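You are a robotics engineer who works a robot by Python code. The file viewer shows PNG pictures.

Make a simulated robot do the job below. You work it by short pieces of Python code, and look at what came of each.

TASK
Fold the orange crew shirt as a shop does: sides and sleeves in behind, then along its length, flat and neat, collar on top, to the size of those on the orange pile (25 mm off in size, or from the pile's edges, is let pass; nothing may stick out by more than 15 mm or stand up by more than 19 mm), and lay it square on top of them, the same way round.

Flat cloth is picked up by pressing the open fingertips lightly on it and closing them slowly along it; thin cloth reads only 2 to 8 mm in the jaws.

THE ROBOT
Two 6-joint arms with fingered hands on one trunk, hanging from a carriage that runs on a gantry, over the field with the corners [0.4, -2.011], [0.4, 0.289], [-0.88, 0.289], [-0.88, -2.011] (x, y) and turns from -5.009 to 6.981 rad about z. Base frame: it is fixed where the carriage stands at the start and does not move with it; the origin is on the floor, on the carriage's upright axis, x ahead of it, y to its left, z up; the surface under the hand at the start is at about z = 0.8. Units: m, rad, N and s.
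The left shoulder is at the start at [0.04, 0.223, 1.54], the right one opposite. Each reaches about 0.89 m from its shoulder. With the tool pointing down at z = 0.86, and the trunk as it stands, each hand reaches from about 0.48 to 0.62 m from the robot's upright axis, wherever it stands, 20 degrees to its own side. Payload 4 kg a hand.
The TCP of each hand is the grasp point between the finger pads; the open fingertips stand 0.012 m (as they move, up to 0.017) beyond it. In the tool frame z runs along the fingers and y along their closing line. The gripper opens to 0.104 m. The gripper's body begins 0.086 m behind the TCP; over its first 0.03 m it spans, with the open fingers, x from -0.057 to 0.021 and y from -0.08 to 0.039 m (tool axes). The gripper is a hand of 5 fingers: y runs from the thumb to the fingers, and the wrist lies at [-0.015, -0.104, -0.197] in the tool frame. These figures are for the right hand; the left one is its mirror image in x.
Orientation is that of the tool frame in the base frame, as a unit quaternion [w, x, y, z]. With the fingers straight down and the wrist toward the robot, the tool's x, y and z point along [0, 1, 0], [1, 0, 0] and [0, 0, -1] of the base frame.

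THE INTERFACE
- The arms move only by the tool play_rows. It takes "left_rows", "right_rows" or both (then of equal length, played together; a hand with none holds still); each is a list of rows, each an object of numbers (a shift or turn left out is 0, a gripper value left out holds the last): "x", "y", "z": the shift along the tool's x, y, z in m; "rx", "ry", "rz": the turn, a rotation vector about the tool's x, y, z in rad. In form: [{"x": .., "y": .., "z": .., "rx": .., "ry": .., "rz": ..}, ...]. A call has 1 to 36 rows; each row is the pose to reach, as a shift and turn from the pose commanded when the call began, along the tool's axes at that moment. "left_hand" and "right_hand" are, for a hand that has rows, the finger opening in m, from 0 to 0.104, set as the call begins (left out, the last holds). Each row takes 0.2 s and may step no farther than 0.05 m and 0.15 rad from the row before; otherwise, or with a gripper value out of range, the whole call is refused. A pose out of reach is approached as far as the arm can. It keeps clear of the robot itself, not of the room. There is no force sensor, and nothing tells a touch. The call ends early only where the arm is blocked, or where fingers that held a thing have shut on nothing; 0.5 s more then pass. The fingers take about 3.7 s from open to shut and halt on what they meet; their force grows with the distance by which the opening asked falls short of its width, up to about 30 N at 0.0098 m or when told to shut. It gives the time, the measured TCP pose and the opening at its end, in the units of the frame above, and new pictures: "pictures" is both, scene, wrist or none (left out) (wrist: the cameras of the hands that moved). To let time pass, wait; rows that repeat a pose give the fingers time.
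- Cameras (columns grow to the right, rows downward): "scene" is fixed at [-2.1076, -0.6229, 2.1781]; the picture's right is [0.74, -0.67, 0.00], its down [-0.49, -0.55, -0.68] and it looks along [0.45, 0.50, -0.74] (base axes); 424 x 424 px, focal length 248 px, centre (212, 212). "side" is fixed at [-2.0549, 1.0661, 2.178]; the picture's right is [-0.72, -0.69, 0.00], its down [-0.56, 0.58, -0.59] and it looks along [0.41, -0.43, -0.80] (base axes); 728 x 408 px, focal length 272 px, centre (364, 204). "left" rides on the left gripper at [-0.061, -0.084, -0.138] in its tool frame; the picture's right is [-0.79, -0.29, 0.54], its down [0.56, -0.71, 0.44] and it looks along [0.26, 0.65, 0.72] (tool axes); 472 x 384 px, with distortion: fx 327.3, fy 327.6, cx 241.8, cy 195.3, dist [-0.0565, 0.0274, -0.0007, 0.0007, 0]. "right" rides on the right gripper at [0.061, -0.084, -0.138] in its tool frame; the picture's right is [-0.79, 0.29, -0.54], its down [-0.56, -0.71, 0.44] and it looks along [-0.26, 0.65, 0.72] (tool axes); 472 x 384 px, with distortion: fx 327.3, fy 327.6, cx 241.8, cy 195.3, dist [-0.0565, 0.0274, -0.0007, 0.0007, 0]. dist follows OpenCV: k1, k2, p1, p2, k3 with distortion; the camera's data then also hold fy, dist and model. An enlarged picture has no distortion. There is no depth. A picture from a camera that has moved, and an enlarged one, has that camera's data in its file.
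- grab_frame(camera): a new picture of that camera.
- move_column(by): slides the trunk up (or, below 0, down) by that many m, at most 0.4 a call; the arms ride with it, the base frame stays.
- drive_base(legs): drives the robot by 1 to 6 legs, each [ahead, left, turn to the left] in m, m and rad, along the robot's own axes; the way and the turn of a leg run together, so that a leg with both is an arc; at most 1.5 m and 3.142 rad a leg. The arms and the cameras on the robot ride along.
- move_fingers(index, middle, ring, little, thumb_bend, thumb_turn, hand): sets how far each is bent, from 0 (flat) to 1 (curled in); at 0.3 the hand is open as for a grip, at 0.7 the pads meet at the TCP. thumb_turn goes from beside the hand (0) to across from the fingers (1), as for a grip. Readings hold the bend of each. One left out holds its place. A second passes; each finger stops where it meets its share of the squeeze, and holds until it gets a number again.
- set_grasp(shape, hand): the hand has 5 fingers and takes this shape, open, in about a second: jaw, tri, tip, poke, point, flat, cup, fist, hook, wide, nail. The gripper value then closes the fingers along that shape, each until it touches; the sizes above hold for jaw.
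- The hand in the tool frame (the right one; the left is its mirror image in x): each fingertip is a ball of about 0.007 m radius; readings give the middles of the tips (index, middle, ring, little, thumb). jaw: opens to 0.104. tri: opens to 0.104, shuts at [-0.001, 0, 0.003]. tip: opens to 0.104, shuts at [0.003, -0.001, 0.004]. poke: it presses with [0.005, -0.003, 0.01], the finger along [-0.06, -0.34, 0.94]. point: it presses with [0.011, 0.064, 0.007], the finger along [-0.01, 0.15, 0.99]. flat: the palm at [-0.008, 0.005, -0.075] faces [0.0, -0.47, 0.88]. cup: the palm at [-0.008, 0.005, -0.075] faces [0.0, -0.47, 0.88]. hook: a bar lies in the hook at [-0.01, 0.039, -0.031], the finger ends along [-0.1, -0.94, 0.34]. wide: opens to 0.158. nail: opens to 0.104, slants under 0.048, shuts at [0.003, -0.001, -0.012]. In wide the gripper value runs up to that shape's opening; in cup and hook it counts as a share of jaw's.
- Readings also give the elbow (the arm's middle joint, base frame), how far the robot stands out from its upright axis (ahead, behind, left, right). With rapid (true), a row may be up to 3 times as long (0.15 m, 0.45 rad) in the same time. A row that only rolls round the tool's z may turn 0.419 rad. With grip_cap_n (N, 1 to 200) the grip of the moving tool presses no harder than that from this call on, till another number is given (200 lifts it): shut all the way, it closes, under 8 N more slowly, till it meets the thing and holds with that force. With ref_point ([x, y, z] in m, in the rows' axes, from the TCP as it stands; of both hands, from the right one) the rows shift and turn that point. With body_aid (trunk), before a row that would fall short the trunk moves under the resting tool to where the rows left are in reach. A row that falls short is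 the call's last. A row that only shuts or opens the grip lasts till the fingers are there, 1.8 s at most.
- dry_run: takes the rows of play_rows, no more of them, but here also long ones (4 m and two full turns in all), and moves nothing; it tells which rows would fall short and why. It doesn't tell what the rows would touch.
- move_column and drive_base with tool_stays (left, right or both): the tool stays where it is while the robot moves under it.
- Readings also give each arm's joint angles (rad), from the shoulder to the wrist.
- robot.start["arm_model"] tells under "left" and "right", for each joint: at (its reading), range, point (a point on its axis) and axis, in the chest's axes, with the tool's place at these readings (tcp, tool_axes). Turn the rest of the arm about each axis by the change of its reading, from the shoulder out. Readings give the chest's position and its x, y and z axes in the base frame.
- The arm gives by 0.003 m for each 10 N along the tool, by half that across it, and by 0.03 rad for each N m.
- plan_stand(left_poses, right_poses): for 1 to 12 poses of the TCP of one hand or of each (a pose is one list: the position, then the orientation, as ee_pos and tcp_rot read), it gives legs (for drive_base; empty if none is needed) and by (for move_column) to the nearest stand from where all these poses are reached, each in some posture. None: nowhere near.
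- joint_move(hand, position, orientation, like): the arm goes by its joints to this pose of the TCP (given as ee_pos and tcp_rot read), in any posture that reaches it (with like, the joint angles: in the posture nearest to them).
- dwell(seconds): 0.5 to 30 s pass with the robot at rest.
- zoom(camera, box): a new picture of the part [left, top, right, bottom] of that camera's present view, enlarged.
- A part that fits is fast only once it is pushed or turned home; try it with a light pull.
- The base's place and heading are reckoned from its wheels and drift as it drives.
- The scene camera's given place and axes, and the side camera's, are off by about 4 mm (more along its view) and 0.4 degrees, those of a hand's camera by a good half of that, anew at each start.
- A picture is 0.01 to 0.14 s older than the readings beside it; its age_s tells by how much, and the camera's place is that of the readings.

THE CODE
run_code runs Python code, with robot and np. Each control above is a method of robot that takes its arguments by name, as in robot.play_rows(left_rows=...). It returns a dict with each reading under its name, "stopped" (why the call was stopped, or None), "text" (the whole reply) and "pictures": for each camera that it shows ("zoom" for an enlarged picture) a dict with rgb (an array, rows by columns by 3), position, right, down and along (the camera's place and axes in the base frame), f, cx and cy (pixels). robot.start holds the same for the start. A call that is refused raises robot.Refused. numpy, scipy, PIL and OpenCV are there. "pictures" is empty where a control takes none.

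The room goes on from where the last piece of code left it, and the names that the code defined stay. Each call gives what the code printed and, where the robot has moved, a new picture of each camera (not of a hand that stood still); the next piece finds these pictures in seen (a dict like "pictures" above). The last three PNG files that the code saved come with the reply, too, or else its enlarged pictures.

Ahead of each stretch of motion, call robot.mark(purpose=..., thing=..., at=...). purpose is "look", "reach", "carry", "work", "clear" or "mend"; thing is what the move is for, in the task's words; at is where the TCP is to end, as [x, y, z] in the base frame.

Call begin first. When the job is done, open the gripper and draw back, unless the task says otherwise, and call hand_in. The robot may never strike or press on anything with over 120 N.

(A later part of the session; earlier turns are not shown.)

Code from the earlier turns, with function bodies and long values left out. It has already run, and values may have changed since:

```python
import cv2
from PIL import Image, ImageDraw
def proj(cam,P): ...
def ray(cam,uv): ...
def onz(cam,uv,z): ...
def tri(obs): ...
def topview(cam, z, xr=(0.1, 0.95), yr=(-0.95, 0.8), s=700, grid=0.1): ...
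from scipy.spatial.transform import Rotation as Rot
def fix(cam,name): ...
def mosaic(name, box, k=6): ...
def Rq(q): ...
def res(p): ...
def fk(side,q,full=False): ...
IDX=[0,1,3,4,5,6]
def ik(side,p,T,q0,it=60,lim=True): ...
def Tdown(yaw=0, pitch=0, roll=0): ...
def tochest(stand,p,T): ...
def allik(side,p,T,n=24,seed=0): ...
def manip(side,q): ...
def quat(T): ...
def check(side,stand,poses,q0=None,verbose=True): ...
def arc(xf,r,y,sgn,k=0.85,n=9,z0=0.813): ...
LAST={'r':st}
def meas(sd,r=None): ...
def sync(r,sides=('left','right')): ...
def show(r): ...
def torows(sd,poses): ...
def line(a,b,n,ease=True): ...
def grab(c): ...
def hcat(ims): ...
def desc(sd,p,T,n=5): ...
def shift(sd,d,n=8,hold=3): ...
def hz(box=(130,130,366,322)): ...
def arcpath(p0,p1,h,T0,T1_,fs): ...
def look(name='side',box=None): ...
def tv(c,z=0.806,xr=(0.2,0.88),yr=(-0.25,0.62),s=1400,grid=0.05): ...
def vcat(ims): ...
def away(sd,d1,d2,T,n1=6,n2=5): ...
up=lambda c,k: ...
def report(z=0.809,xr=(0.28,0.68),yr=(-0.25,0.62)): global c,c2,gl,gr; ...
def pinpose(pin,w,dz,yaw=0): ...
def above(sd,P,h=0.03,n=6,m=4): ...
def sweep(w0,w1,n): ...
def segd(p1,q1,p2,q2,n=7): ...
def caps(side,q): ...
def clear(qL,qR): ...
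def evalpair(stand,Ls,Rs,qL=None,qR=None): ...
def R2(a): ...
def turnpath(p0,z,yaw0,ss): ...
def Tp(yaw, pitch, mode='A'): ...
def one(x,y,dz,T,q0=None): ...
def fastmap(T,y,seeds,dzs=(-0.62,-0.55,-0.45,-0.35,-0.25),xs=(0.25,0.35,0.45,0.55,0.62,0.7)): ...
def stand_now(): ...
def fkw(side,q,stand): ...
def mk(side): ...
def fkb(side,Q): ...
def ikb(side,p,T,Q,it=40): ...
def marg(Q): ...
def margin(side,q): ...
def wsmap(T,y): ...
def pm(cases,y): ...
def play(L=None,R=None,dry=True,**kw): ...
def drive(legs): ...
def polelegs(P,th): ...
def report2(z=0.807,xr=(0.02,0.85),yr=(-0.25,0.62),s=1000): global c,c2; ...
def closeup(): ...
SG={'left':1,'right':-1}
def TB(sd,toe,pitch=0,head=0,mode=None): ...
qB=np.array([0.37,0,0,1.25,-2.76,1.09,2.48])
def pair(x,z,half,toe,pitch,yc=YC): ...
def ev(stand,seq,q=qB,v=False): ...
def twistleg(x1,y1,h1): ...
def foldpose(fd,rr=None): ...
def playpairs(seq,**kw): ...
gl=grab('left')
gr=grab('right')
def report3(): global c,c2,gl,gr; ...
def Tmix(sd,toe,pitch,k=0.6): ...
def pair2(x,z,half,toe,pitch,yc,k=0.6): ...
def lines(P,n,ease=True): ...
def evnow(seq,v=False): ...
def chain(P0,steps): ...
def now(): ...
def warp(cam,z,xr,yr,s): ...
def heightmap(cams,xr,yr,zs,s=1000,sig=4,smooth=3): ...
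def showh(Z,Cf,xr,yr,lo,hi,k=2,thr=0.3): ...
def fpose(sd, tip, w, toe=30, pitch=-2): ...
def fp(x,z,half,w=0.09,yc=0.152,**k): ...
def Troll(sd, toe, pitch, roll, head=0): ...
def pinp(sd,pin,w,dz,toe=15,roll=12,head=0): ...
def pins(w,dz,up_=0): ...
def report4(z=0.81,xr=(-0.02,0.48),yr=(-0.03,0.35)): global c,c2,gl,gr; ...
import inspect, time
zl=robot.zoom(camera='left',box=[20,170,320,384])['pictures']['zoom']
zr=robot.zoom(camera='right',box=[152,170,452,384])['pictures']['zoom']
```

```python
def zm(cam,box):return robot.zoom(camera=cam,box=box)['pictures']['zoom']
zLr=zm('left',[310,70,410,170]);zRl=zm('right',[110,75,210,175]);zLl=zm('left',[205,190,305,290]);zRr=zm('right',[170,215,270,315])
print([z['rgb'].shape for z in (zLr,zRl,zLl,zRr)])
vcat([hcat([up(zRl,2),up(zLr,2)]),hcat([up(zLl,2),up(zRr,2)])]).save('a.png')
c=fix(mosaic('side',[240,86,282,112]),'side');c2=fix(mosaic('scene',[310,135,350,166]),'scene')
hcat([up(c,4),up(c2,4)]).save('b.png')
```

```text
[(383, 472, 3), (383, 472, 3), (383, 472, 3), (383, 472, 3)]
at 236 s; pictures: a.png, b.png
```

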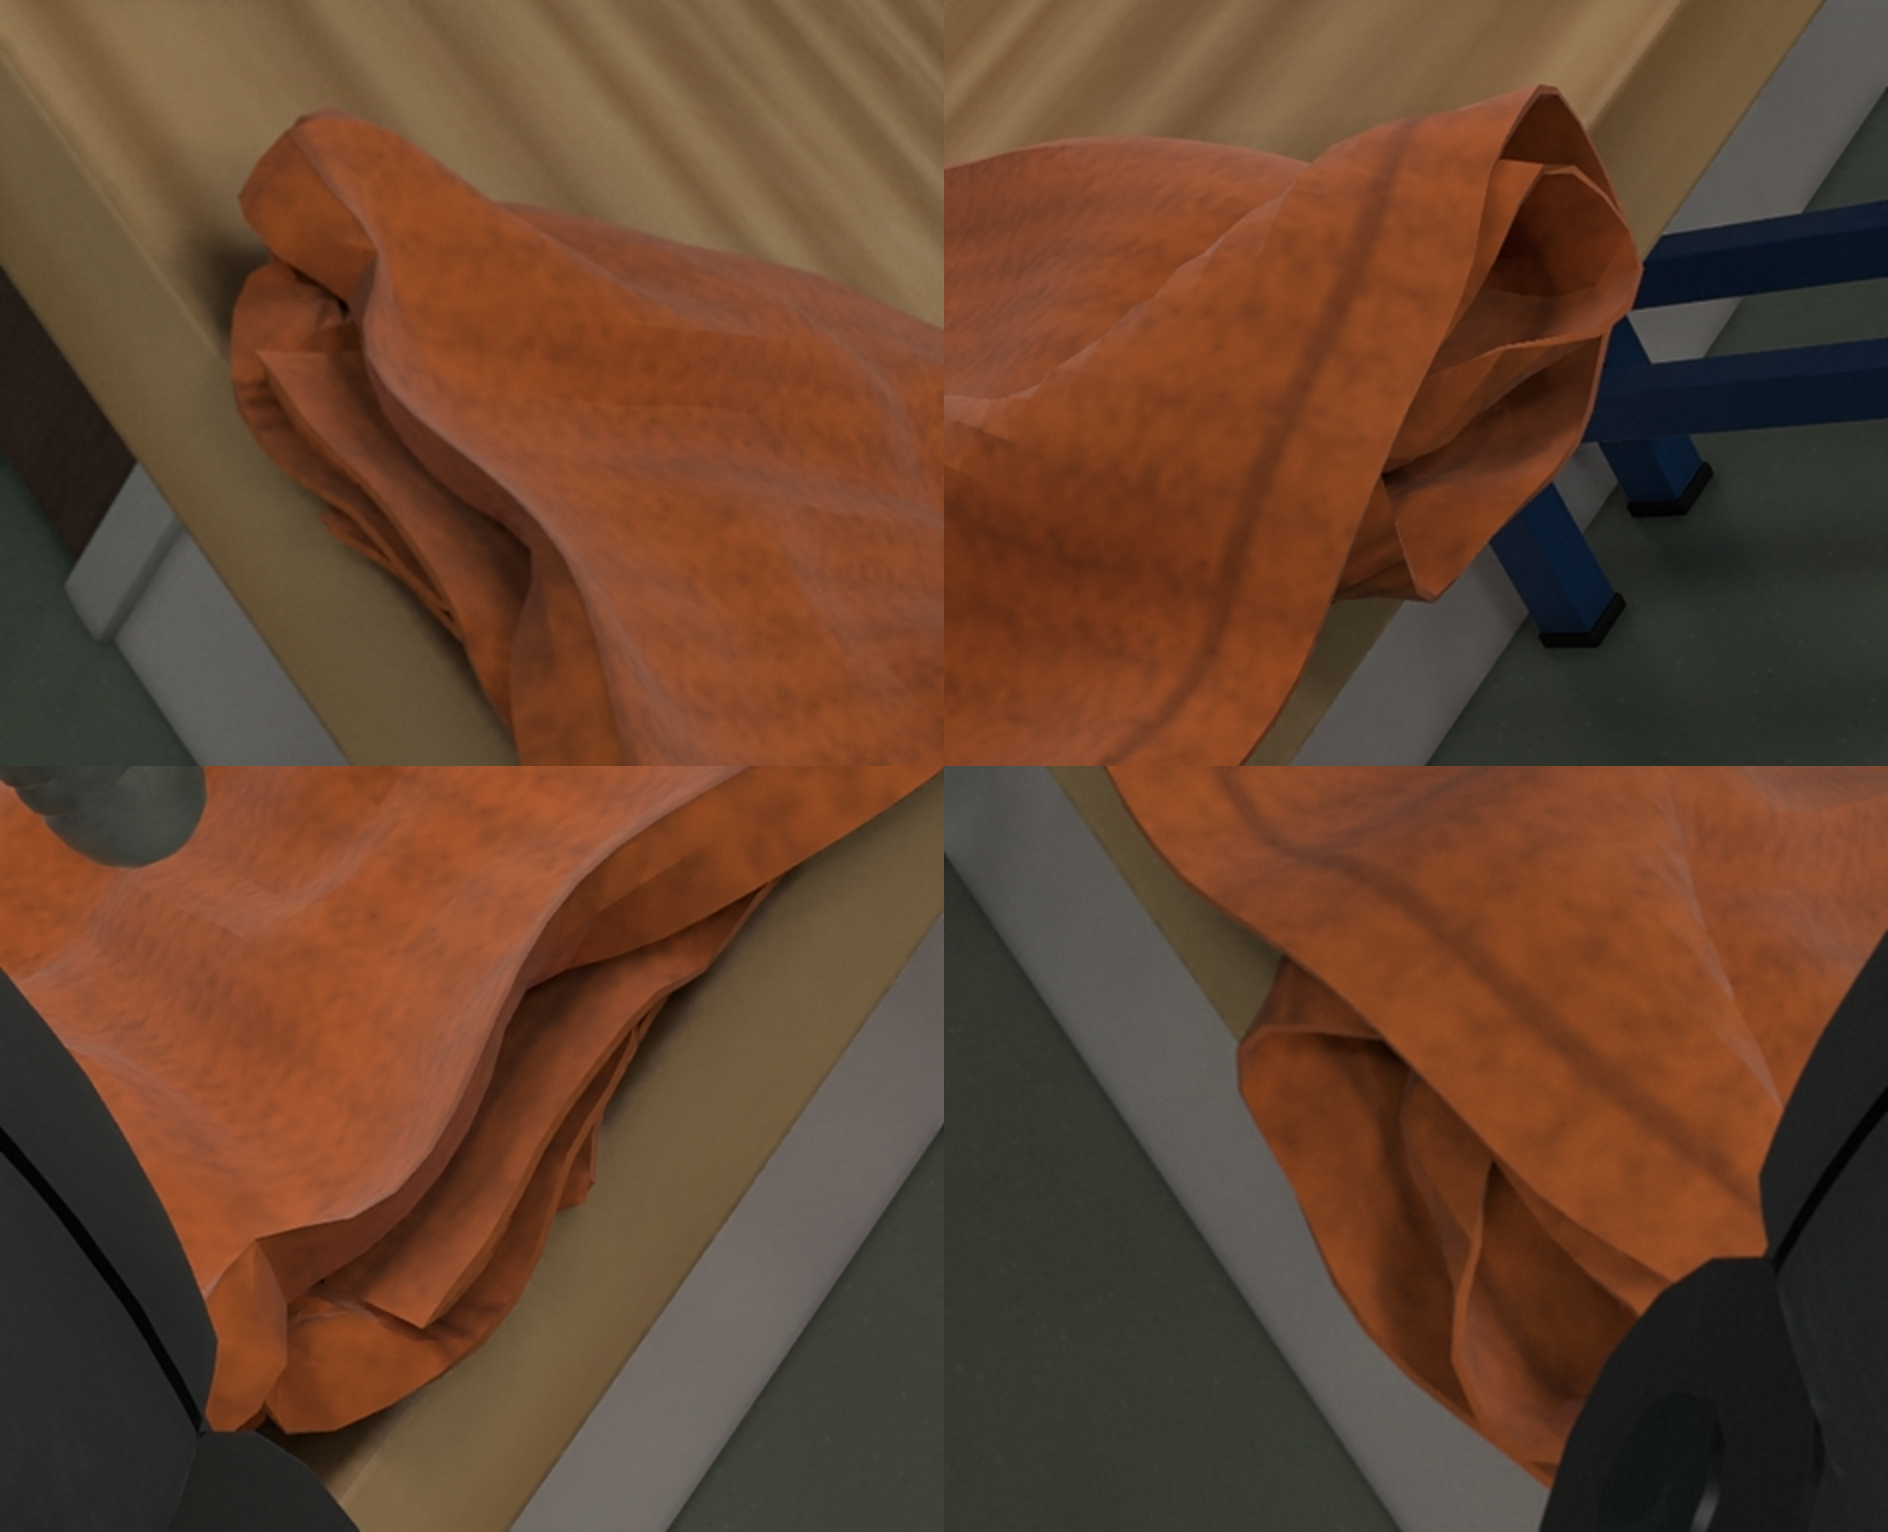

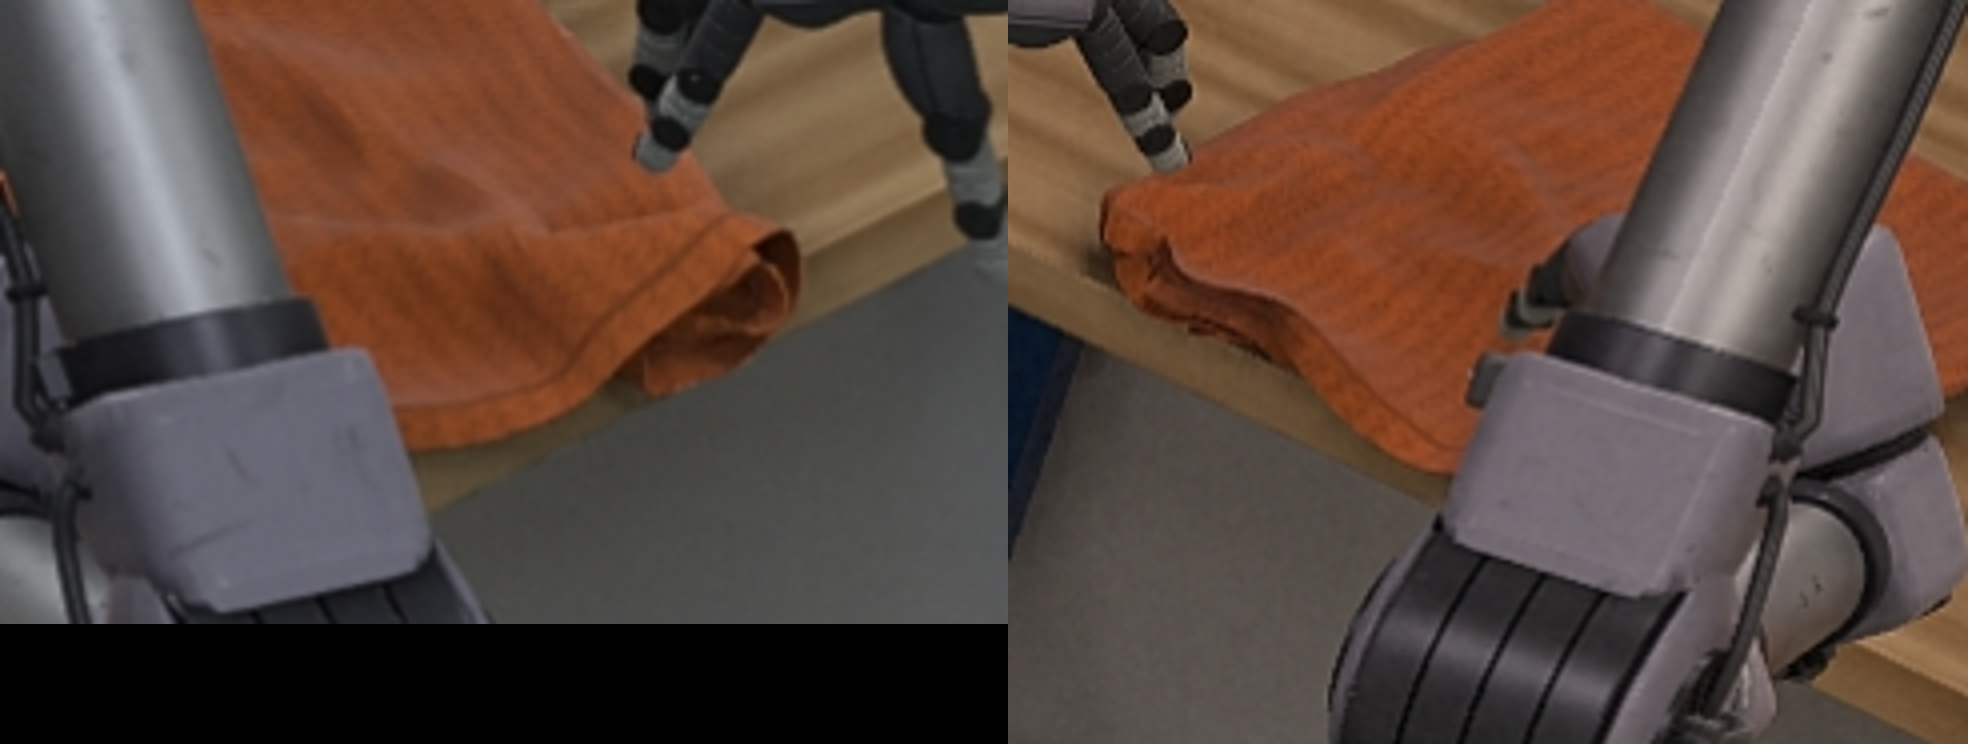

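```python
def T2(a,b,ca,cb,oa,ob):
    return tri([(ca,((a[0]-oa[0])/2,(a[1]-oa[1])/2)),(cb,((b[0]-ob[0])/2,(b[1]-ob[1])/2))])
for n,a,b in [('A',(305,120),(255,1240)),('B',(240,198),(215,1425)),('C',(260,352),(428,1327)),('D',(240,290),(290,1432)),('D2',(235,400),(470,1360)),('E',(325,520),(585,1205)),('F',(530,545),(525,992))]:
    print(n,*T2(a,b,zRl,zLl,(0,0),(0,766)))
for n,a,b in [('J',(1430,598),(1240,1050)),('K',(1385,475),(1400,1045)),('I',(1640,270),(1560,1490)),('L',(1595,340),(1475,1415)),('M',(1490,352),(1475,1240))]:
    print(n,*T2(a,b,zLr,zRr,(944,0),(944,766)))
def P4(cam,uv):return (cam,(uv[0]/4,uv[1]/4))
# side cam + left hand cam
for n,a,b in [('G',(1548,88),(785,228)),('I',(1640,270),(800,300)),('J',(1430,598),(650,393)),('H',(1545,170),(760,255))]:
    print(n,*tri([(zLr,((a[0]-944)/2,a[1]/2)),P4(c,b)]))
```

```text
A [0.0542 0.2729 0.8455] [np.float64(0.001802688058544445), np.float64(0.0018026880585444566)]
B [0.0698 0.2902 0.8215] [np.float64(0.0005031208378037455), np.float64(0.0005031208378035643)]
C [0.062  0.2652 0.8119] [np.float64(0.000829852418786193), np.float64(0.0008298524187860764)]
D [0.0735 0.2846 0.8092] [np.float64(0.0006576972752144132), np.float64(0.0006576972752145622)]
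D2 [0.0623 0.2646 0.8033] [np.float64(0.0006119175566916824), np.float64(0.0006119175566916783)]
E [0.063  0.2399 0.8028] [np.float64(0.001002000693026784), np.float64(0.0010020006930268031)]
F [0.08   0.2207 0.8179] [np.float64(0.0005934673369974074), np.float64(0.0005934673369972901)]
J [0.0399 0.0994 0.7994] [np.float64(0.001664057438130094), np.float64(0.001664057438130049)]
K [0.0477 0.0879 0.8127] [np.float64(0.0022356192613833823), np.float64(0.002235619261383577)]
I [0.0392 0.0357 0.8024] [np.float64(0.0012473488343618382), np.float64(0.001247348834361705)]
L [0.04   0.0482 0.7994] [np.float64(3.1897591080341204e-05), np.float64(3.1897591080338696e-05)]
M [0.043  0.0636 0.8114] [np.float64(0.0001361937801192066), np.float64(0.0001361937801190268)]
G [0.0446 0.0281 0.8292] [np.float64(2.003711161205967e-05), np.float64(2.0037111611985047e-05)]
I [0.0422 0.0318 0.8006] [np.float64(0.0019560150889459827), np.float64(0.0019560150889459836)]
J [0.0349 0.103  0.8014] [np.float64(0.00014339440641621655), np.float64(0.00014339440641606967)]
H [0.0384 0.0437 0.8269] [np.float64(0.0009810870276579246), np.float64(0.0009810870276581866)]
at 236 s; pictures: none, as the robot has not moved
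```

```python
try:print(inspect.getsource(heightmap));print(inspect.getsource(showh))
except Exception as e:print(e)
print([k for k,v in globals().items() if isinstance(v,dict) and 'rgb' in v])
ZL=[zm('left',b) for b in ([190,80,310,178],[290,70,410,168],[180,150,300,248],[260,140,380,238],[170,200,290,298])]
ZR=[zm('right',b) for b in ([115,80,235,178],[190,100,310,198],[140,150,260,248],[160,210,280,308])]
def planeview(cams,z,xr,yr,s):
    H=int((xr[1]-xr[0])*s);W=int((yr[1]-yr[0])*s)
    X=xr[1]-(np.arange(H)+.5)/s;Y=yr[1]-(np.arange(W)+.5)/s
    P=np.stack(list(np.meshgrid(X,Y,indexing='ij'))+[np.zeros((H,W))+z],-1)
    out=np.zeros((H,W,3),'f4');wt=np.zeros((H,W),'f4')
    for cam in cams:
        uv,dep=proj(cam,P);h,w=cam['rgb'].shape[:2]
        m=np.clip(np.minimum(np.minimum(uv[...,0],w-uv[...,0]),np.minimum(uv[...,1],h-uv[...,1]))/30,0,1).astype('f4')
        im=cv2.remap(cv2.GaussianBlur(cam['rgb'],(0,0),1.0),(uv[...,0]-.5).astype('f4'),(uv[...,1]-.5).astype('f4'),cv2.INTER_LINEAR).astype('f4')
        out+=im*m[...,None];wt+=m
    return out/np.maximum(wt,1e-6)[...,None]
def sweep(A,B,xr,yr,zs,s=1500,win=7):
    sc=[]
    for z in zs:
        fs=[]
        for C in(A,B):
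            im=planeview(C,z,xr,yr,s);m=((im[...,0]>1.5*im[...,1])&(im[...,0]>40)).astype('f4')
            g=np.log(im[...,0]+im[...,1]+5);g=(cv2.GaussianBlur(g,(0,0),0.8)-cv2.GaussianBlur(g,(0,0),4)).clip(-.04,.04)*cv2.erode(m,np.ones((5,5)))
            fs.append(g)
        b=lambda x:cv2.GaussianBlur(x,(0,0),win)
        sc.append(b(fs[0]*fs[1])/np.sqrt((b(fs[0]**2)+1e-5)*(b(fs[1]**2)+1e-5)))
    sc=np.array(sc);return zs[sc.argmax(0)],sc.max(0)
xr,yr=(0.02,0.30),(0.0,0.32)
zs=np.arange(0.795,0.85,0.001)
hm,q=sweep(ZL,ZR,xr,yr,zs)
def hshow(hm,q,xr,yr,s,lo,hi,thr=0.35):
    col=cv2.applyColorMap(((hm-lo)/(hi-lo)*255).clip(0,255).astype('u1'),cv2.COLORMAP_TURBO)[...,::-1].copy();col[q<thr]=0
    im=Image.fromarray(col);D=ImageDraw.Draw(im)
    for x in np.arange(np.ceil(xr[0]/.02)*.02,xr[1],.02):
        for y in np.arange(np.ceil(yr[0]/.02)*.02,yr[1],.02):
            i,j=int((xr[1]-x)*s),int((yr[1]-y)*s)
            if 0<=i<hm.shape[0] and 0<=j<hm.shape[1] and q[i,j]>thr:D.text((j-5,i-5),'%d'%round((hm[i,j]-0.8)*1000),fill=(255,255,255))
    for x in np.arange(np.ceil(xr[0]/.04)*.04,xr[1],.04):D.text((0,(xr[1]-x)*s-5),'%.2f'%x,fill=(255,255,0))
    for y in np.arange(np.ceil(yr[0]/.04)*.04,yr[1],.04):D.text(((yr[1]-y)*s-10,0),'%.2f'%y,fill=(255,255,0))
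    return im
o=hcat([Image.fromarray(planeview(ZL,0.82,xr,yr,1500).astype('u1')),Image.fromarray(planeview(ZR,0.82,xr,yr,1500).astype('u1')),hshow(hm,q,xr,yr,1500,0.795,0.85)])
o.resize((int(o.size[0]*1.35),int(o.size[1]*1.35)),Image.LANCZOS).save('a.png')
```

```text
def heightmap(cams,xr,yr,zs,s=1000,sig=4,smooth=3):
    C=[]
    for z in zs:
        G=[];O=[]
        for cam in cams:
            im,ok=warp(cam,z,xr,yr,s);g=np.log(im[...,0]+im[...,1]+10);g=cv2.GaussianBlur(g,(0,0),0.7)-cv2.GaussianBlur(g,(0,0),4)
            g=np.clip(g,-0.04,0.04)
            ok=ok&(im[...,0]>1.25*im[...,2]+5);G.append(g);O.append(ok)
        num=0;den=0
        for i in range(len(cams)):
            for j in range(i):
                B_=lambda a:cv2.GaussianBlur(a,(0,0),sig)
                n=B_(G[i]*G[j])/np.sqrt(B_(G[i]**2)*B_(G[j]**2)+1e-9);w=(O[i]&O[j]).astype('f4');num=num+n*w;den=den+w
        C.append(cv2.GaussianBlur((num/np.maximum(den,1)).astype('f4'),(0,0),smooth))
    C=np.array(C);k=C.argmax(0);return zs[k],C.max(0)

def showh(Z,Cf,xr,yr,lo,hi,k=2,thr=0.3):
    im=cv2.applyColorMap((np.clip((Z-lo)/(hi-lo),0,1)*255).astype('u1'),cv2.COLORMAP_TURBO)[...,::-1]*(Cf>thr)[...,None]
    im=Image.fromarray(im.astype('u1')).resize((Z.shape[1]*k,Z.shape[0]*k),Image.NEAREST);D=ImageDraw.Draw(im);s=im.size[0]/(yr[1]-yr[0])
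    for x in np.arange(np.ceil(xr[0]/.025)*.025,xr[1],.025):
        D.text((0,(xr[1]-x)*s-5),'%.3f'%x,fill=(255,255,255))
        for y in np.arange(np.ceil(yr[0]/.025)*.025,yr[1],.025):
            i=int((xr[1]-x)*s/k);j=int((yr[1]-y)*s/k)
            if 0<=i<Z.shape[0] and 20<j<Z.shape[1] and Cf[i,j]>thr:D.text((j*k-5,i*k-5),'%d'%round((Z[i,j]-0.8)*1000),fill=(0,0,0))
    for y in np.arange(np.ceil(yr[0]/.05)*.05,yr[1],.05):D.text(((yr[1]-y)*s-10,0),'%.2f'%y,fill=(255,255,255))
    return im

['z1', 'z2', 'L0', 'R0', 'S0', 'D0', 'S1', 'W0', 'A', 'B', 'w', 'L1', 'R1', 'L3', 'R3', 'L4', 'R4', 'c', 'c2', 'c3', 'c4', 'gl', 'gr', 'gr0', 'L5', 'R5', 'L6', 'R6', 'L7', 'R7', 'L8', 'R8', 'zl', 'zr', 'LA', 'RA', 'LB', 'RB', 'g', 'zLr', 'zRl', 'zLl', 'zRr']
at 242 s; pictures: a.png
```

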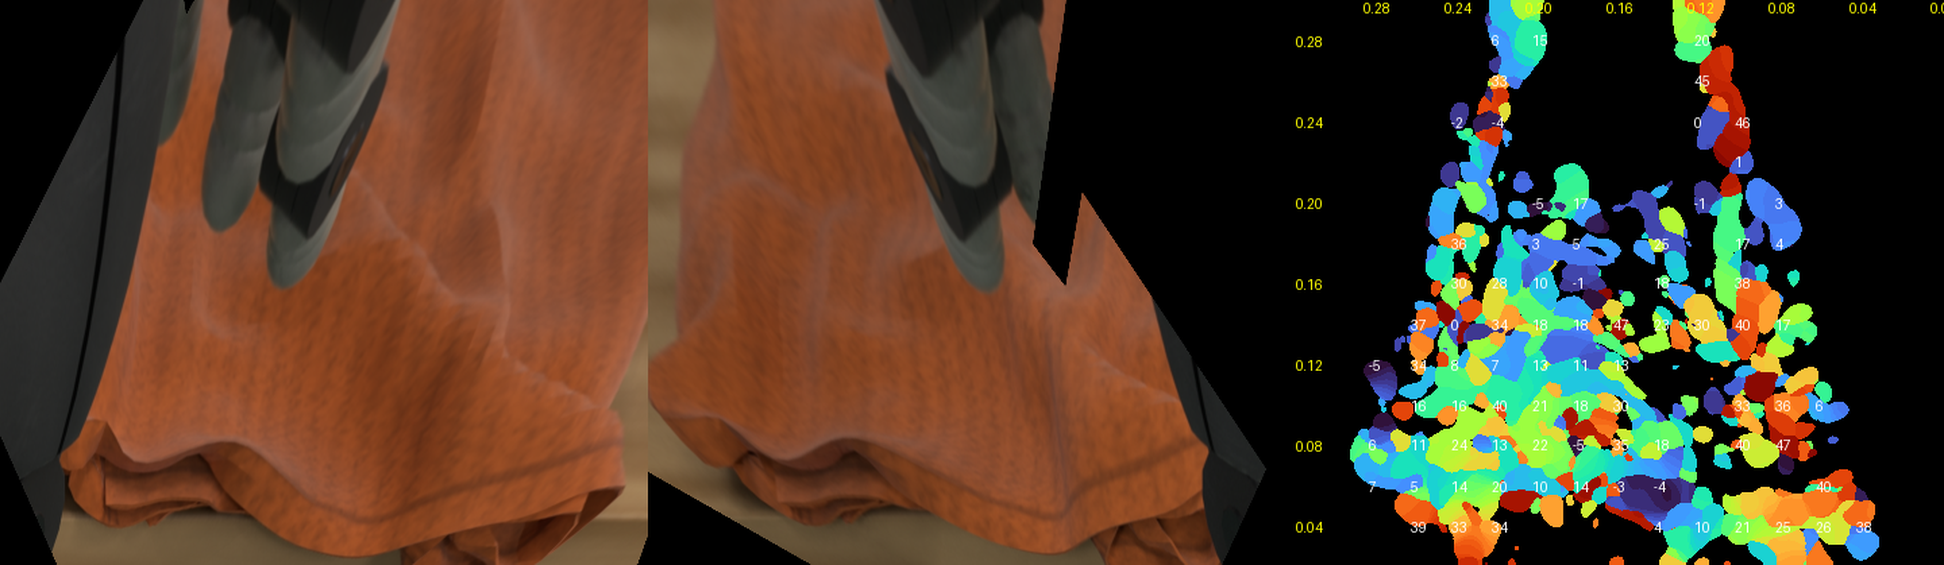

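```python
ims=[]
for k in ['S0','D0','S1','W0','A','B','c3','c4','L5','R5','L6','R6','L7','R7','L8','R8','LA','RA','LB','RB']:
    im=Image.fromarray(globals()[k]['rgb']);im.thumbnail((380,320));ImageDraw.Draw(im).text((3,3),k,fill=(255,255,0));o=Image.new('RGB',(380,320));o.paste(im);ims.append(o)
vcat([hcat(ims[i:i+5]) for i in range(0,20,5)]).save('a.png')
```

```text
at 242 s; pictures: a.png
```

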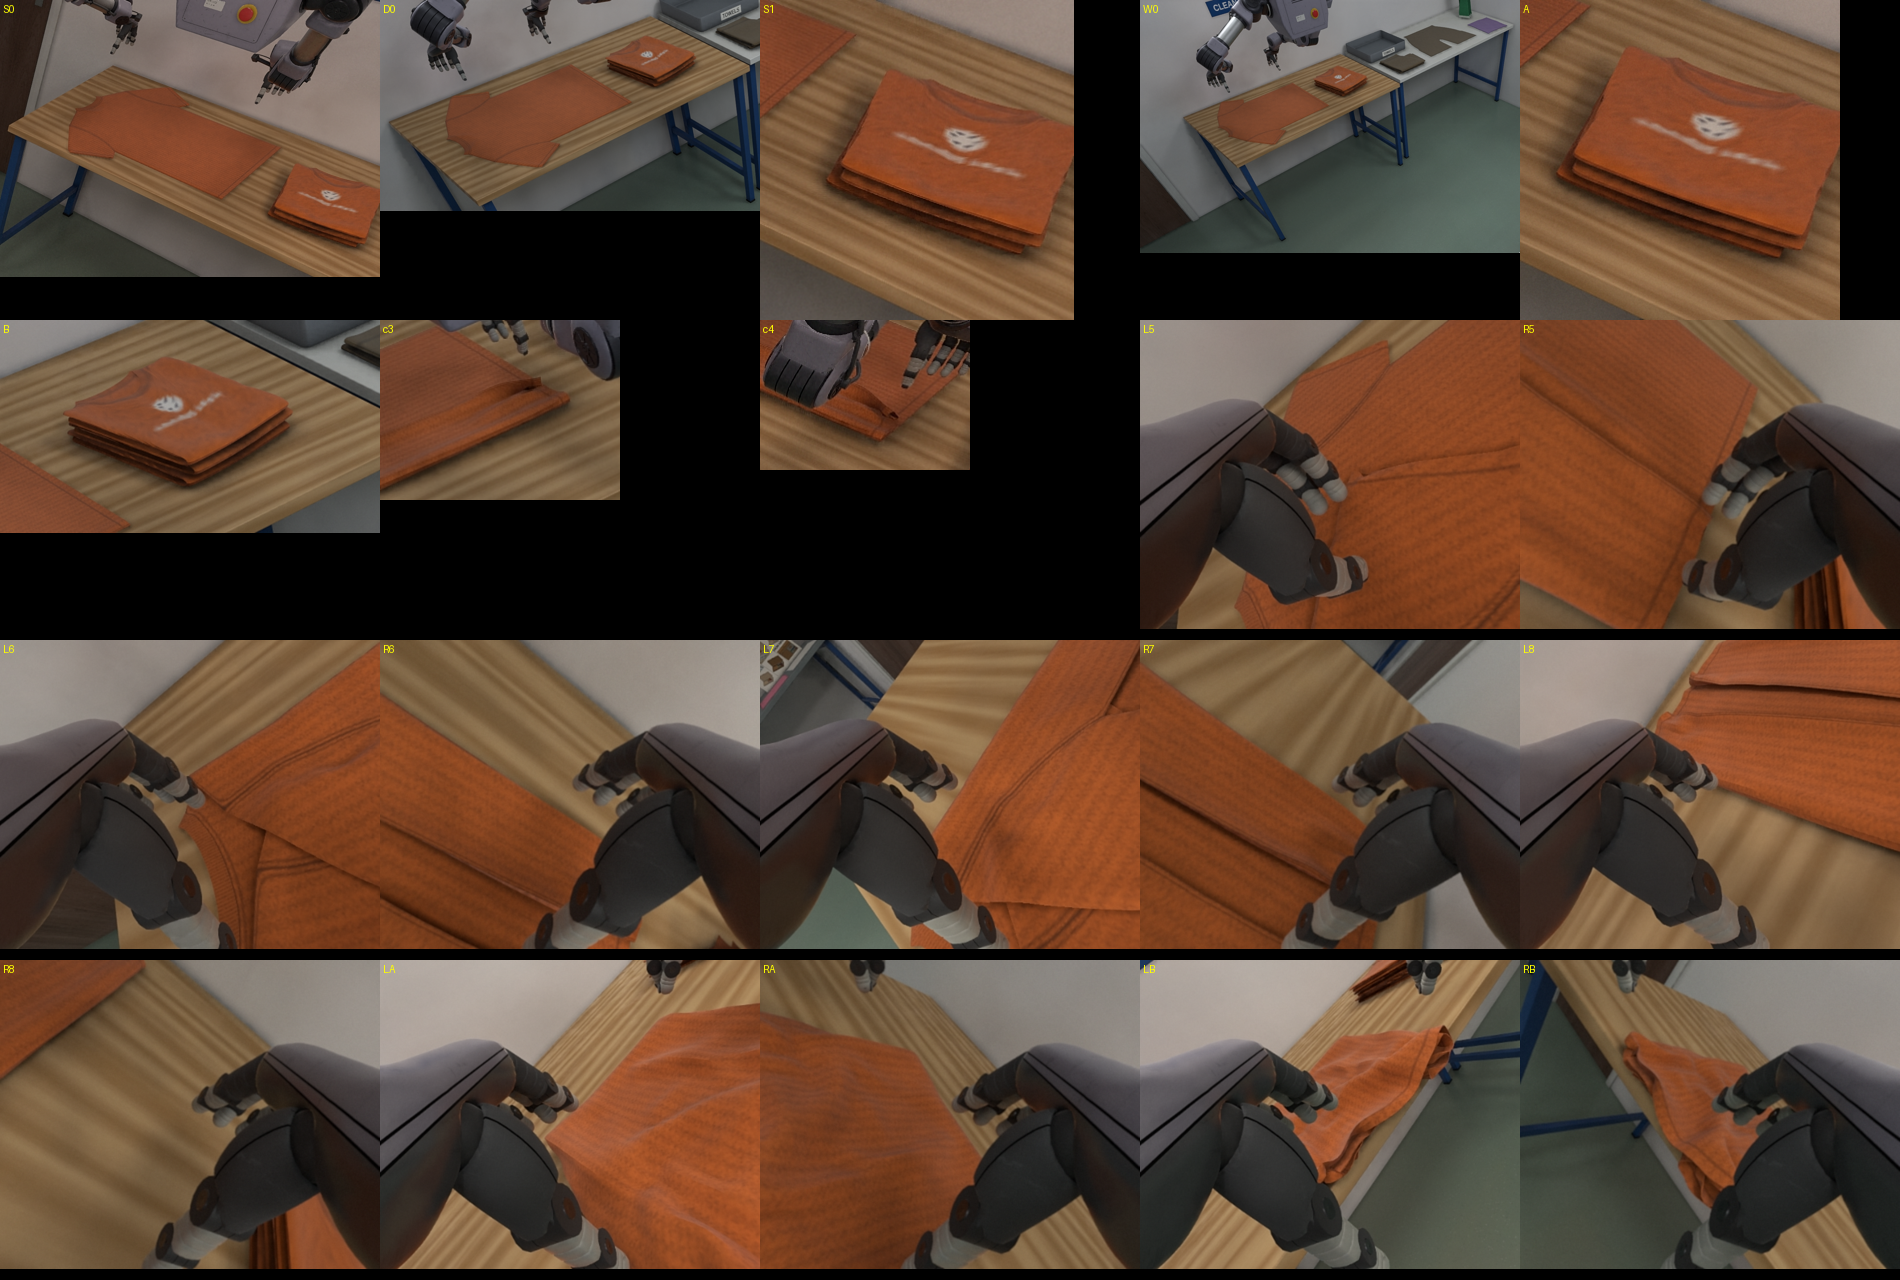

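```python
def TS(sd,psi,dep,rho,head=0):
    # z_tool: psi from +x toward the inside, dep below level; rho: roll about z_tool, y_tool going from up through ahead to down
    T=Tdown(yaw=-SG[sd]*psi,pitch=90-dep)
    T=T@Rot.from_euler('z',SG[sd]*rho*RS,degrees=True).as_matrix()
    return Rot.from_euler('z',head,degrees=True).as_matrix()@T
RS=1
if TS('left',90,40,90)[0,1]<0:RS=-1
print(TS('left',90,40,90).round(2),TS('right',90,40,90).round(2))
qn=np.array(LAST['r']['left_joint angles'])
def tab(T,xs,dzs,half=0.098,q0=qn):
    for dz in dzs:
        row=[]
        for x in xs:
            best=None
            for q_ in (q0,qB,[-0.5,0.5,0,1.8,-1.3,1.2,1.3]):
                q,e=ik('left',np.array([x,half,dz]),T,q_)
                if best is None or e<best[1]-1e-4:best=(q,e)
            q,e=best;row.append('%s'%np.array2string(q[IDX],precision=1,floatmode='fixed',suppress_small=True,separator='') if e<1e-3 else '   e=%.3f                '%e)
        print(' dz',dz,' | '.join(row))
for nm,T in [('start65',TS('left',65,40,0)),('start50',TS('left',50,40,0)),('hang50',TS('left',90,50,90)),('hang70',TS('left',90,70,90)),('end90/40',TS('left',90,40,180)),('end120/45',TS('left',120,45,180)),('end150/50',TS('left',150,50,180)),('end90/45/150',TS('left',90,45,150))]:
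    print(nm);tab(T,[0.25,0.35,0.45,0.55],[-0.25,-0.4,-0.55,-0.65])
```

```text
[[ 0.    1.    0.  ]
 [ 0.64  0.   -0.77]
 [-0.77  0.   -0.64]] [[-0.    1.    0.  ]
 [ 0.64 -0.    0.77]
 [ 0.77  0.   -0.64]]
start65
 dz -0.25 [-0.7 0.6 2.4-1.2 0.7 1.6] | [-0.3 0.5 2.1-1.4 0.9 1.9] | [ 0.1 0.3 1.8-1.5 1.1 1.9] | [ 0.3 0.2 1.5-1.5 1.2 1.9]
 dz -0.4 [-0.6 0.3 1.9-1.2 1.1 1.2] | [-0.3 0.2 1.7-1.3 1.1 1.4] | [-0.0 0.2 1.4-1.4 1.2 1.4] | [ 0.3 0.1 1.1-1.4 1.2 1.4]
 dz -0.55 [-0.4 0.1 1.3-1.2 1.3 0.8] | [-0.2 0.1 1.1-1.2 1.3 0.9] | [ 0.1 0.1 0.8-1.3 1.3 0.9] |    e=0.107                
 dz -0.65 [-0.2 0.1 0.6-1.1 1.4 0.5] | [ 0.2 0.1 0.3-1.2 1.4 0.4] |    e=0.161                 |    e=0.358                
start50
 dz -0.25 [-0.8 0.4 2.4-1.3 0.5 1.6] | [-0.4 0.4 2.3-1.6 0.7 2.0] | [-0.1 0.3 2.0-1.6 0.8 2.1] | [ 0.2 0.2 1.7-1.7 0.9 2.0]
 dz -0.4 [-0.8 0.1 2.0-1.2 0.9 1.1] | [-0.5 0.2 1.8-1.3 0.8 1.3] | [-0.2 0.1 1.6-1.4 0.9 1.4] | [ 0.1 0.1 1.3-1.4 0.9 1.4]
 dz -0.55 [-0.6 0.1 1.4-1.0 1.1 0.7] | [-0.3 0.1 1.2-1.1 1.0 0.8] | [-0.0 0.1 1.0-1.1 1.0 0.9] | [ 0.3 0.0 0.5-1.1 1.1 0.7]
 dz -0.65 [-0.3 0.0 0.8-0.9 1.2 0.4] | [-0.1 0.0 0.6-1.0 1.2 0.4] |    e=0.056                 |    e=0.191                
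hang50
 dz -0.25    e=0.371                 |    e=0.295                 |    e=0.228                 |    e=0.176                
 dz -0.4    e=0.144                 |    e=0.136                 |    e=0.114                 |    e=0.083                
 dz -0.55 [-0.6 0.1 1.7-1.9 0.6 2.6] | [-0.4 0.1 1.6-2.1 0.7 2.8] | [-0.1 0.1 1.4-2.1 0.7 2.9] | [ 0.2 0.1 1.0-2.1 0.7 2.8]
 dz -0.65 [-0.5 0.0 1.3-1.6 0.5 2.1] | [-0.2 0.1 1.1-1.7 0.6 2.3] | [ 0.0 0.0 0.9-1.7 0.6 2.3] | [ 0.5 0.0 0.2-1.5 0.6 1.9]
hang70
 dz -0.25    e=0.271                 |    e=0.189                 |    e=0.153                 |    e=0.127                
 dz -0.4    e=0.113                 |    e=0.110                 |    e=0.100                 |    e=0.085                
 dz -0.55    e=0.011                 |    e=0.033                 |    e=0.036                 |    e=0.024                
 dz -0.65 [-0.6 0.0 1.5-2.4 0.4 2.6] | [-0.3 0.0 1.4-2.5 0.5 2.8] | [-0.0 0.0 1.2-2.6 0.5 2.8] | [ 0.3 0.0 0.7-2.4 0.4 2.7]
end90/40
 dz -0.25    e=0.591                 |    e=0.616                 |    e=0.650                 |    e=0.568                
 dz -0.4    e=0.574                 |    e=0.559                 |    e=0.548                 |    e=0.520                
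 dz -0.55    e=0.533                 |    e=0.520                 |    e=0.504                 |    e=0.480                
 dz -0.65    e=0.491                 |    e=0.484                 |    e=0.468                 |    e=0.468                
end120/45
 dz -0.25    e=0.470                 |    e=0.529                 |    e=0.575                 |    e=0.441                
 dz -0.4    e=0.411                 |    e=0.414                 |    e=0.397                 |    e=0.382                
 dz -0.55    e=0.371                 |    e=0.370                 |    e=0.363                 |    e=0.345                
 dz -0.65    e=0.343                 |    e=0.343                 |    e=0.333                 |    e=0.309                
end150/50
 dz -0.25    e=0.410                 |    e=0.485                 |    e=0.492                 |    e=0.311                
 dz -0.4    e=0.284                 |    e=0.293                 |    e=0.271                 |    e=0.255                
 dz -0.55    e=0.234                 |    e=0.239                 |    e=0.236                 |    e=0.220                
 dz -0.65    e=0.210                 |    e=0.214                 |    e=0.207                 |    e=0.178                
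end90/45/150
 dz -0.25    e=0.476                 |    e=0.472                 |    e=0.468                 |    e=0.436                
 dz -0.4    e=0.481                 |    e=0.454                 |    e=0.429                 |    e=0.408                
 dz -0.55    e=0.404                 |    e=0.398                 |    e=0.386                 |    e=0.371                
 dz -0.65    e=0.359                 |    e=0.360                 |    e=0.351                 |    e=0.320
at 242 s; pictures: none, as the robot has not moved
```

```python
def tabA(T,xs,dzs,half=0.098):
    for dz in dzs:
        row=[]
        for x in xs:
            best=None
            for q_ in ([-0.4,0.3,0,1.7,1.9,-1.1,-1.9],[-0.4,0.3,0,1.7,1.0,-0.8,-0.4],[-0.2,0.3,0,1.6,0.3,-1.0,1.2]):
                q,e=ik('left',np.array([x,half,dz]),T,q_)
                if q[5]>0:e+=1
                if best is None or e<best[1]-1e-4:best=(q,e)
            q,e=best;row.append('%s'%np.array2string(q[IDX],precision=2,floatmode='fixed',suppress_small=True,separator='') if e<1e-3 else '   e=%.3f                      '%e)
        print(' dz',dz,' | '.join(row))
for nm,T in [('start65',TS('left',65,40,0)),('start50',TS('left',50,40,0)),('hang40',TS('left',90,35,90)),('hang50',TS('left',90,50,90)),('end90/40',TS('left',90,40,180)),('end90/30',TS('left',90,30,180)),('end120/45',TS('left',120,45,180)),('end90/35/150',TS('left',90,35,150))]:
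    print(nm);tabA(T,[0.25,0.35,0.45,0.55],[-0.25,-0.4,-0.55,-0.65])
```

```text
start65
 dz -0.25    e=1.147                       |    e=0.010                       | [ 0.01 0.34 2.25 1.49-1.07-0.77] | [ 0.30 0.22 1.90 1.46-1.19-0.86]
 dz -0.4 [-0.67 0.48 2.29 1.88-0.83-1.54] | [-0.36 0.34 2.12 1.72-0.97-1.34] | [-0.06 0.25 1.87 1.64-1.09-1.28] | [ 0.24 0.18 1.52 1.61-1.16-1.34]
 dz -0.55 [-0.48 0.26 1.69 1.94-1.11-1.94] | [-0.22 0.22 1.53 1.85-1.15-1.83] | [ 0.08 0.18 1.23 1.80-1.19-1.83] | [ 0.60 0.14 0.42 1.81-1.30-2.12]
 dz -0.65 [-0.23 0.18 1.10 1.98-1.29-2.28] | [ 0.06 0.16 0.81 1.93-1.31-2.27] |    e=0.028                       |    e=0.074                      
start50
 dz -0.25    e=0.220                       |    e=0.081                       | [-0.12 0.13 2.40 1.09-1.02-0.65] | [ 0.17 0.09 2.08 1.11-1.05-0.71]
 dz -0.4 [-0.82 0.35 2.36 1.80-0.63-1.60] | [-0.51 0.22 2.24 1.53-0.76-1.30] | [-0.21 0.15 2.02 1.43-0.85-1.20] | [ 0.09 0.11 1.72 1.42-0.90-1.22]
 dz -0.55 [-0.59 0.22 1.75 2.07-0.88-2.08] | [-0.35 0.18 1.64 1.92-0.88-1.90] | [-0.08 0.14 1.42 1.84-0.90-1.83] | [ 0.25 0.12 1.02 1.85-0.95-1.91]
 dz -0.65 [-0.35 0.16 1.17 2.18-1.10-2.40] | [-0.11 0.14 1.00 2.11-1.08-2.32] |    e=0.001                       |    e=0.049                      
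hang40
 dz -0.25    e=0.254                       |    e=0.082                       | [ 0.07-0.02 2.38 0.70-1.55 0.67] | [ 0.32-0.01 2.04 0.71-1.47 0.62]
 dz -0.4 [-0.75 0.04 2.48 0.88-1.00 0.18] | [-0.42 0.01 2.31 0.81-1.13 0.30] | [-0.11 0.00 2.07 0.79-1.17 0.34] | [ 0.17 0.00 1.74 0.80-1.15 0.31]
 dz -0.55 [-0.63 0.07 1.97 1.18-0.79-0.24] | [-0.36 0.04 1.82 1.07-0.86-0.11] | [-0.08 0.03 1.58 1.04-0.89-0.07] | [ 0.24 0.03 1.21 1.08-0.87-0.14]
 dz -0.65 [-0.45 0.09 1.53 1.48-0.73-0.63] | [-0.21 0.07 1.36 1.37-0.76-0.51] | [ 0.09 0.06 1.05 1.37-0.77-0.53] |    e=0.017                      
hang50
 dz -0.25    e=0.241                       |    e=0.080                       | [ 0.19-0.29 2.38 0.31-1.85 0.39] | [ 0.40-0.17 2.04 0.38-1.69 0.44]
 dz -0.4    e=0.030                       | [-0.36-0.27 2.38 0.42-1.38 0.12] | [-0.07-0.19 2.12 0.42-1.36 0.22] | [ 0.21-0.13 1.80 0.45-1.29 0.26]
 dz -0.55 [-0.66-0.13 2.09 0.71-0.86-0.19] | [-0.38-0.13 1.93 0.62-0.93-0.06] | [-0.10-0.10 1.69 0.59-0.95 0.00] | [ 0.20-0.08 1.35 0.62-0.89-0.00]
 dz -0.65 [-0.53-0.06 1.70 0.95-0.66-0.43] | [-0.28-0.07 1.54 0.84-0.71-0.30] | [ 0.01-0.06 1.27 0.83-0.70-0.27] | [ 0.38-0.04 0.78 0.97-0.63-0.42]
end90/40
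 dz -0.25    e=0.411                       |    e=0.368                       |    e=0.234                       |    e=0.137                      
 dz -0.4    e=0.164                       |    e=0.079                       |    e=0.030                       | [ 0.52-0.25 1.45 0.01-1.96 1.70]
 dz -0.55    e=0.018                       | [-0.13-0.34 1.79-0.11-1.67 1.52] | [ 0.16-0.26 1.49-0.03-1.64 1.61] | [ 0.49-0.19 1.03 0.06-1.50 1.66]
 dz -0.65 [-0.36-0.30 1.67-0.06-1.31 1.48] | [-0.09-0.25 1.44-0.02-1.36 1.55] | [ 0.22-0.20 1.09 0.03-1.30 1.61] |    e=0.006                      
end90/30
 dz -0.25    e=0.514                       |    e=0.239                       |    e=0.238                       |    e=0.128                      
 dz -0.4    e=0.075                       |    e=0.062                       |    e=0.033                       | [ 0.50-0.16 1.49 0.28-1.95 1.75]
 dz -0.55 [-0.42-0.28 2.03 0.15-1.64 1.47] | [-0.13-0.21 1.81 0.19-1.68 1.56] | [ 0.15-0.16 1.49 0.24-1.64 1.61] | [ 0.49-0.12 1.02 0.30-1.49 1.61]
 dz -0.65 [-0.35-0.18 1.66 0.23-1.34 1.45] | [-0.08-0.15 1.43 0.25-1.36 1.51] | [ 0.24-0.12 1.06 0.29-1.30 1.52] |    e=0.018                      
end120/45
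 dz -0.25    e=0.384                       |    e=0.322                       |    e=0.216                       |    e=0.125                      
 dz -0.4    e=0.183                       |    e=0.091                       |    e=0.036                       | [ 0.63-0.26 1.25-0.09-1.95 1.18]
 dz -0.55    e=0.041                       | [-0.03-0.37 1.67-0.25-1.71 1.02] | [ 0.27-0.28 1.33-0.14-1.67 1.12] | [ 0.64-0.21 0.77-0.04-1.47 1.18]
 dz -0.65 [-0.27-0.34 1.58-0.21-1.38 1.02] | [ 0.01-0.28 1.32-0.16-1.41 1.09] | [ 0.35-0.22 0.90-0.08-1.31 1.15] |    e=0.032                      
end90/35/150
 dz -0.25    e=0.440                       |    e=0.234                       |    e=0.107                       |    e=0.032                      
 dz -0.4    e=0.082                       |    e=0.016                       | [ 0.09-0.30 2.02 0.08-1.80 1.21] | [ 0.35-0.20 1.67 0.16-1.69 1.28]
 dz -0.55 [-0.56-0.31 2.09 0.17-1.26 0.96] | [-0.27-0.25 1.90 0.16-1.34 1.08] | [ 0.01-0.20 1.63 0.18-1.33 1.15] | [ 0.31-0.15 1.25 0.23-1.24 1.18]
 dz -0.65 [-0.47-0.20 1.71 0.26-0.97 0.96] | [-0.21-0.18 1.53 0.25-1.03 1.04] | [ 0.08-0.14 1.23 0.26-1.01 1.08] | [ 0.47-0.11 0.68 0.34-0.84 1.05]
at 242 s; pictures: none, as the robot has not moved
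```

```python
def TF(sd,th,psi=60,dep=None,head=0,d0=30,d1=28):
    if dep is None:
        c_=np.cos(np.radians(th));dep=(d0 if c_>0 else d1)*c_
    return Rot.from_euler('z',head,degrees=True).as_matrix()@Rot.from_euler('y',th,degrees=True).as_matrix()@Tdown(yaw=-SG[sd]*psi,pitch=90-dep)
print(TF('left',90).round(2),TF('left',180).round(2))
qA=np.array([-0.2,0.22,0,1.5,1.85,-1.2,-1.8])
def row(x,dz,T,q0,half=0.098):
    q,e=ik('left',np.array([x,half,dz]),T,q0)
    return q,'e%.3f m%.2f s%.3f %s'%(e,margin('left',q),manip('left',q),np.array2string(q[IDX],precision=2,suppress_small=True))
print('pick/lift');q=qA
for x,dz,th in [(0.39,-0.57,0),(0.40,-0.52,15),(0.42,-0.46,35),(0.45,-0.38,60),(0.48,-0.30,80),(0.5,-0.22,90),(0.52,-0.17,90),(0.47,-0.22,90),(0.55,-0.3,95),(0.62,-0.37,105),(0.38,-0.37,105)]:
    q,s=row(x,dz,TF('left',th),q);print(x,dz,th,s)
q0=q
for psi in(60,75,90):
  for th,d1 in((150,28),(165,28),(165,20),(175,25)):
    for x,dz in((0.5,-0.52),(0.56,-0.52),(0.52,-0.58)):
        q,s=row(x,dz,TF('left',th,psi,d1=d1),[0.3,-0.1,0,1.3,0.3,-1.5,1.2]);print(psi,th,d1,x,dz,s)
```

```text
[[ 0.    1.   -0.  ]
 [ 0.5  -0.   -0.87]
 [-0.87  0.   -0.5 ]] [[-0.87  0.23 -0.44]
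 [ 0.5   0.41 -0.76]
 [-0.   -0.88 -0.47]]
pick/lift
0.39 -0.57 0 e0.000 m0.38 s0.072 [-0.03  0.19  1.1   2.11 -1.26 -2.14]
0.4 -0.52 15 e0.000 m0.40 s0.090 [-0.14  0.21  1.5   1.91 -1.06 -1.59]
0.42 -0.46 35 e0.000 m0.40 s0.092 [-0.15  0.21  1.77  1.63 -0.98 -0.92]
0.45 -0.38 60 e0.000 m0.36 s0.099 [-0.1   0.18  2.    1.27 -1.03 -0.16]
0.48 -0.3 80 e0.000 m0.29 s0.103 [ 0.03  0.1   2.16  0.95 -1.23  0.43]
0.5 -0.22 90 e0.000 m0.24 s0.093 [ 0.22  0.05  2.25  0.8  -1.48  0.76]
0.52 -0.17 90 e0.000 m0.26 s0.093 [ 0.36  0.05  2.23  0.8  -1.58  0.85]
0.47 -0.22 90 e0.000 m0.17 s0.082 [ 0.14  0.05  2.35  0.8  -1.49  0.79]
0.55 -0.3 95 e0.000 m0.20 s0.120 [ 0.24  0.01  1.95  0.77 -1.33  0.62]
0.62 -0.37 105 e0.000 m0.21 s0.121 [ 0.4  -0.02  1.54  0.71 -1.21  0.58]
0.38 -0.37 105 e0.000 m0.14 s0.087 [-0.29 -0.05  2.34  0.68 -1.31  0.62]
60 150 28 0.5 -0.52 e0.000 m0.05 s0.139 [ 0.23 -0.14  1.48  0.29 -1.45  0.95]
60 150 28 0.56 -0.52 e0.000 m0.11 s0.113 [ 0.42 -0.12  1.2   0.32 -1.37  0.94]
60 150 28 0.52 -0.58 e0.000 m0.08 s0.109 [ 0.32 -0.11  1.16  0.34 -1.24  0.88]
60 165 28 0.5 -0.52 e0.000 m0.07 s0.124 [ 0.36 -0.14  1.31  0.25 -1.63  1.06]
60 165 28 0.56 -0.52 e0.000 m0.16 s0.085 [ 0.58 -0.12  0.97  0.29 -1.51  1.05]
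60 165 28 0.52 -0.58 e0.000 m0.13 s0.084 [ 0.47 -0.12  0.95  0.29 -1.39  1.  ]
60 165 20 0.5 -0.52 e0.000 m0.14 s0.107 [ 0.41 -0.09  1.21  0.43 -1.66  1.05]
60 165 20 0.56 -0.52 e0.000 m0.24 s0.060 [ 0.66 -0.07  0.8   0.45 -1.5   0.98]
60 165 20 0.52 -0.58 e0.000 m0.21 s0.057 [ 0.57 -0.07  0.76  0.45 -1.39  0.92]
60 175 25 0.5 -0.52 e0.000 m0.14 s0.097 [ 0.49 -0.11  1.1   0.33 -1.73  1.12]
60 175 25 0.56 -0.52 e0.000 m0.27 s0.036 [ 0.79 -0.09  0.58  0.37 -1.51  1.05]
60 175 25 0.52 -0.58 e0.000 m0.23 s0.035 [ 0.68 -0.09  0.56  0.36 -1.4   1.  ]
75 150 28 0.5 -0.52 e0.000 m0.07 s0.137 [ 0.14 -0.12  1.56  0.38 -1.34  1.15]
75 150 28 0.56 -0.52 e0.000 m0.10 s0.121 [ 0.32 -0.1   1.31  0.41 -1.27  1.14]
75 150 28 0.52 -0.58 e0.000 m0.10 s0.113 [ 0.23 -0.09  1.25  0.43 -1.14  1.07]
75 165 28 0.5 -0.52 e0.000 m0.06 s0.136 [ 0.26 -0.13  1.44  0.31 -1.56  1.29]
75 165 28 0.56 -0.52 e0.000 m0.13 s0.106 [ 0.46 -0.11  1.15  0.34 -1.46  1.28]
75 165 28 0.52 -0.58 e0.000 m0.10 s0.103 [ 0.35 -0.11  1.11  0.34 -1.33  1.22]
75 165 20 0.5 -0.52 e0.000 m0.13 s0.123 [ 0.29 -0.06  1.37  0.5  -1.57  1.27]
75 165 20 0.56 -0.52 e0.000 m0.21 s0.088 [ 0.5  -0.05  1.05  0.52 -1.47  1.22]
75 165 20 0.52 -0.58 e0.000 m0.18 s0.083 [ 0.41 -0.05  1.    0.53 -1.35  1.15]
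75 175 25 0.5 -0.52 e0.000 m0.11 s0.117 [ 0.37 -0.1   1.29  0.38 -1.68  1.36]
75 175 25 0.56 -0.52 e0.000 m0.20 s0.076 [ 0.59 -0.08  0.93  0.4  -1.55  1.32]
75 175 25 0.52 -0.58 e0.000 m0.17 s0.074 [ 0.49 -0.08  0.9   0.41 -1.43  1.26]
90 150 28 0.5 -0.52 e0.000 m0.07 s0.131 [ 0.05 -0.12  1.61  0.43 -1.2   1.35]
90 150 28 0.56 -0.52 e0.000 m0.09 s0.122 [ 0.23 -0.1   1.39  0.45 -1.15  1.34]
90 150 28 0.52 -0.58 e0.000 m0.10 s0.111 [ 0.14 -0.09  1.31  0.5  -1.01  1.25]
90 165 28 0.5 -0.52 e0.000 m0.05 s0.141 [ 0.16 -0.14  1.54  0.32 -1.45  1.52]
90 165 28 0.56 -0.52 e0.000 m0.09 s0.123 [ 0.35 -0.12  1.29  0.34 -1.38  1.51]
90 165 28 0.52 -0.58 e0.000 m0.08 s0.117 [ 0.25 -0.11  1.24  0.36 -1.25  1.45]
90 165 20 0.5 -0.52 e0.000 m0.12 s0.132 [ 0.17 -0.06  1.5   0.53 -1.44  1.49]
90 165 20 0.56 -0.52 e0.000 m0.16 s0.109 [ 0.37 -0.05  1.23  0.55 -1.37  1.46]
90 165 20 0.52 -0.58 e0.000 m0.14 s0.101 [ 0.28 -0.05  1.17  0.57 -1.24  1.37]
90 175 25 0.5 -0.52 e0.000 m0.08 s0.134 [ 0.25 -0.11  1.44  0.38 -1.6   1.6 ]
90 175 25 0.56 -0.52 e0.000 m0.15 s0.104 [ 0.45 -0.09  1.15  0.41 -1.51  1.58]
90 175 25 0.52 -0.58 e0.000 m0.12 s0.100 [ 0.35 -0.09  1.11  0.41 -1.38  1.51]
at 242 s; pictures: none, as the robot has not moved
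```

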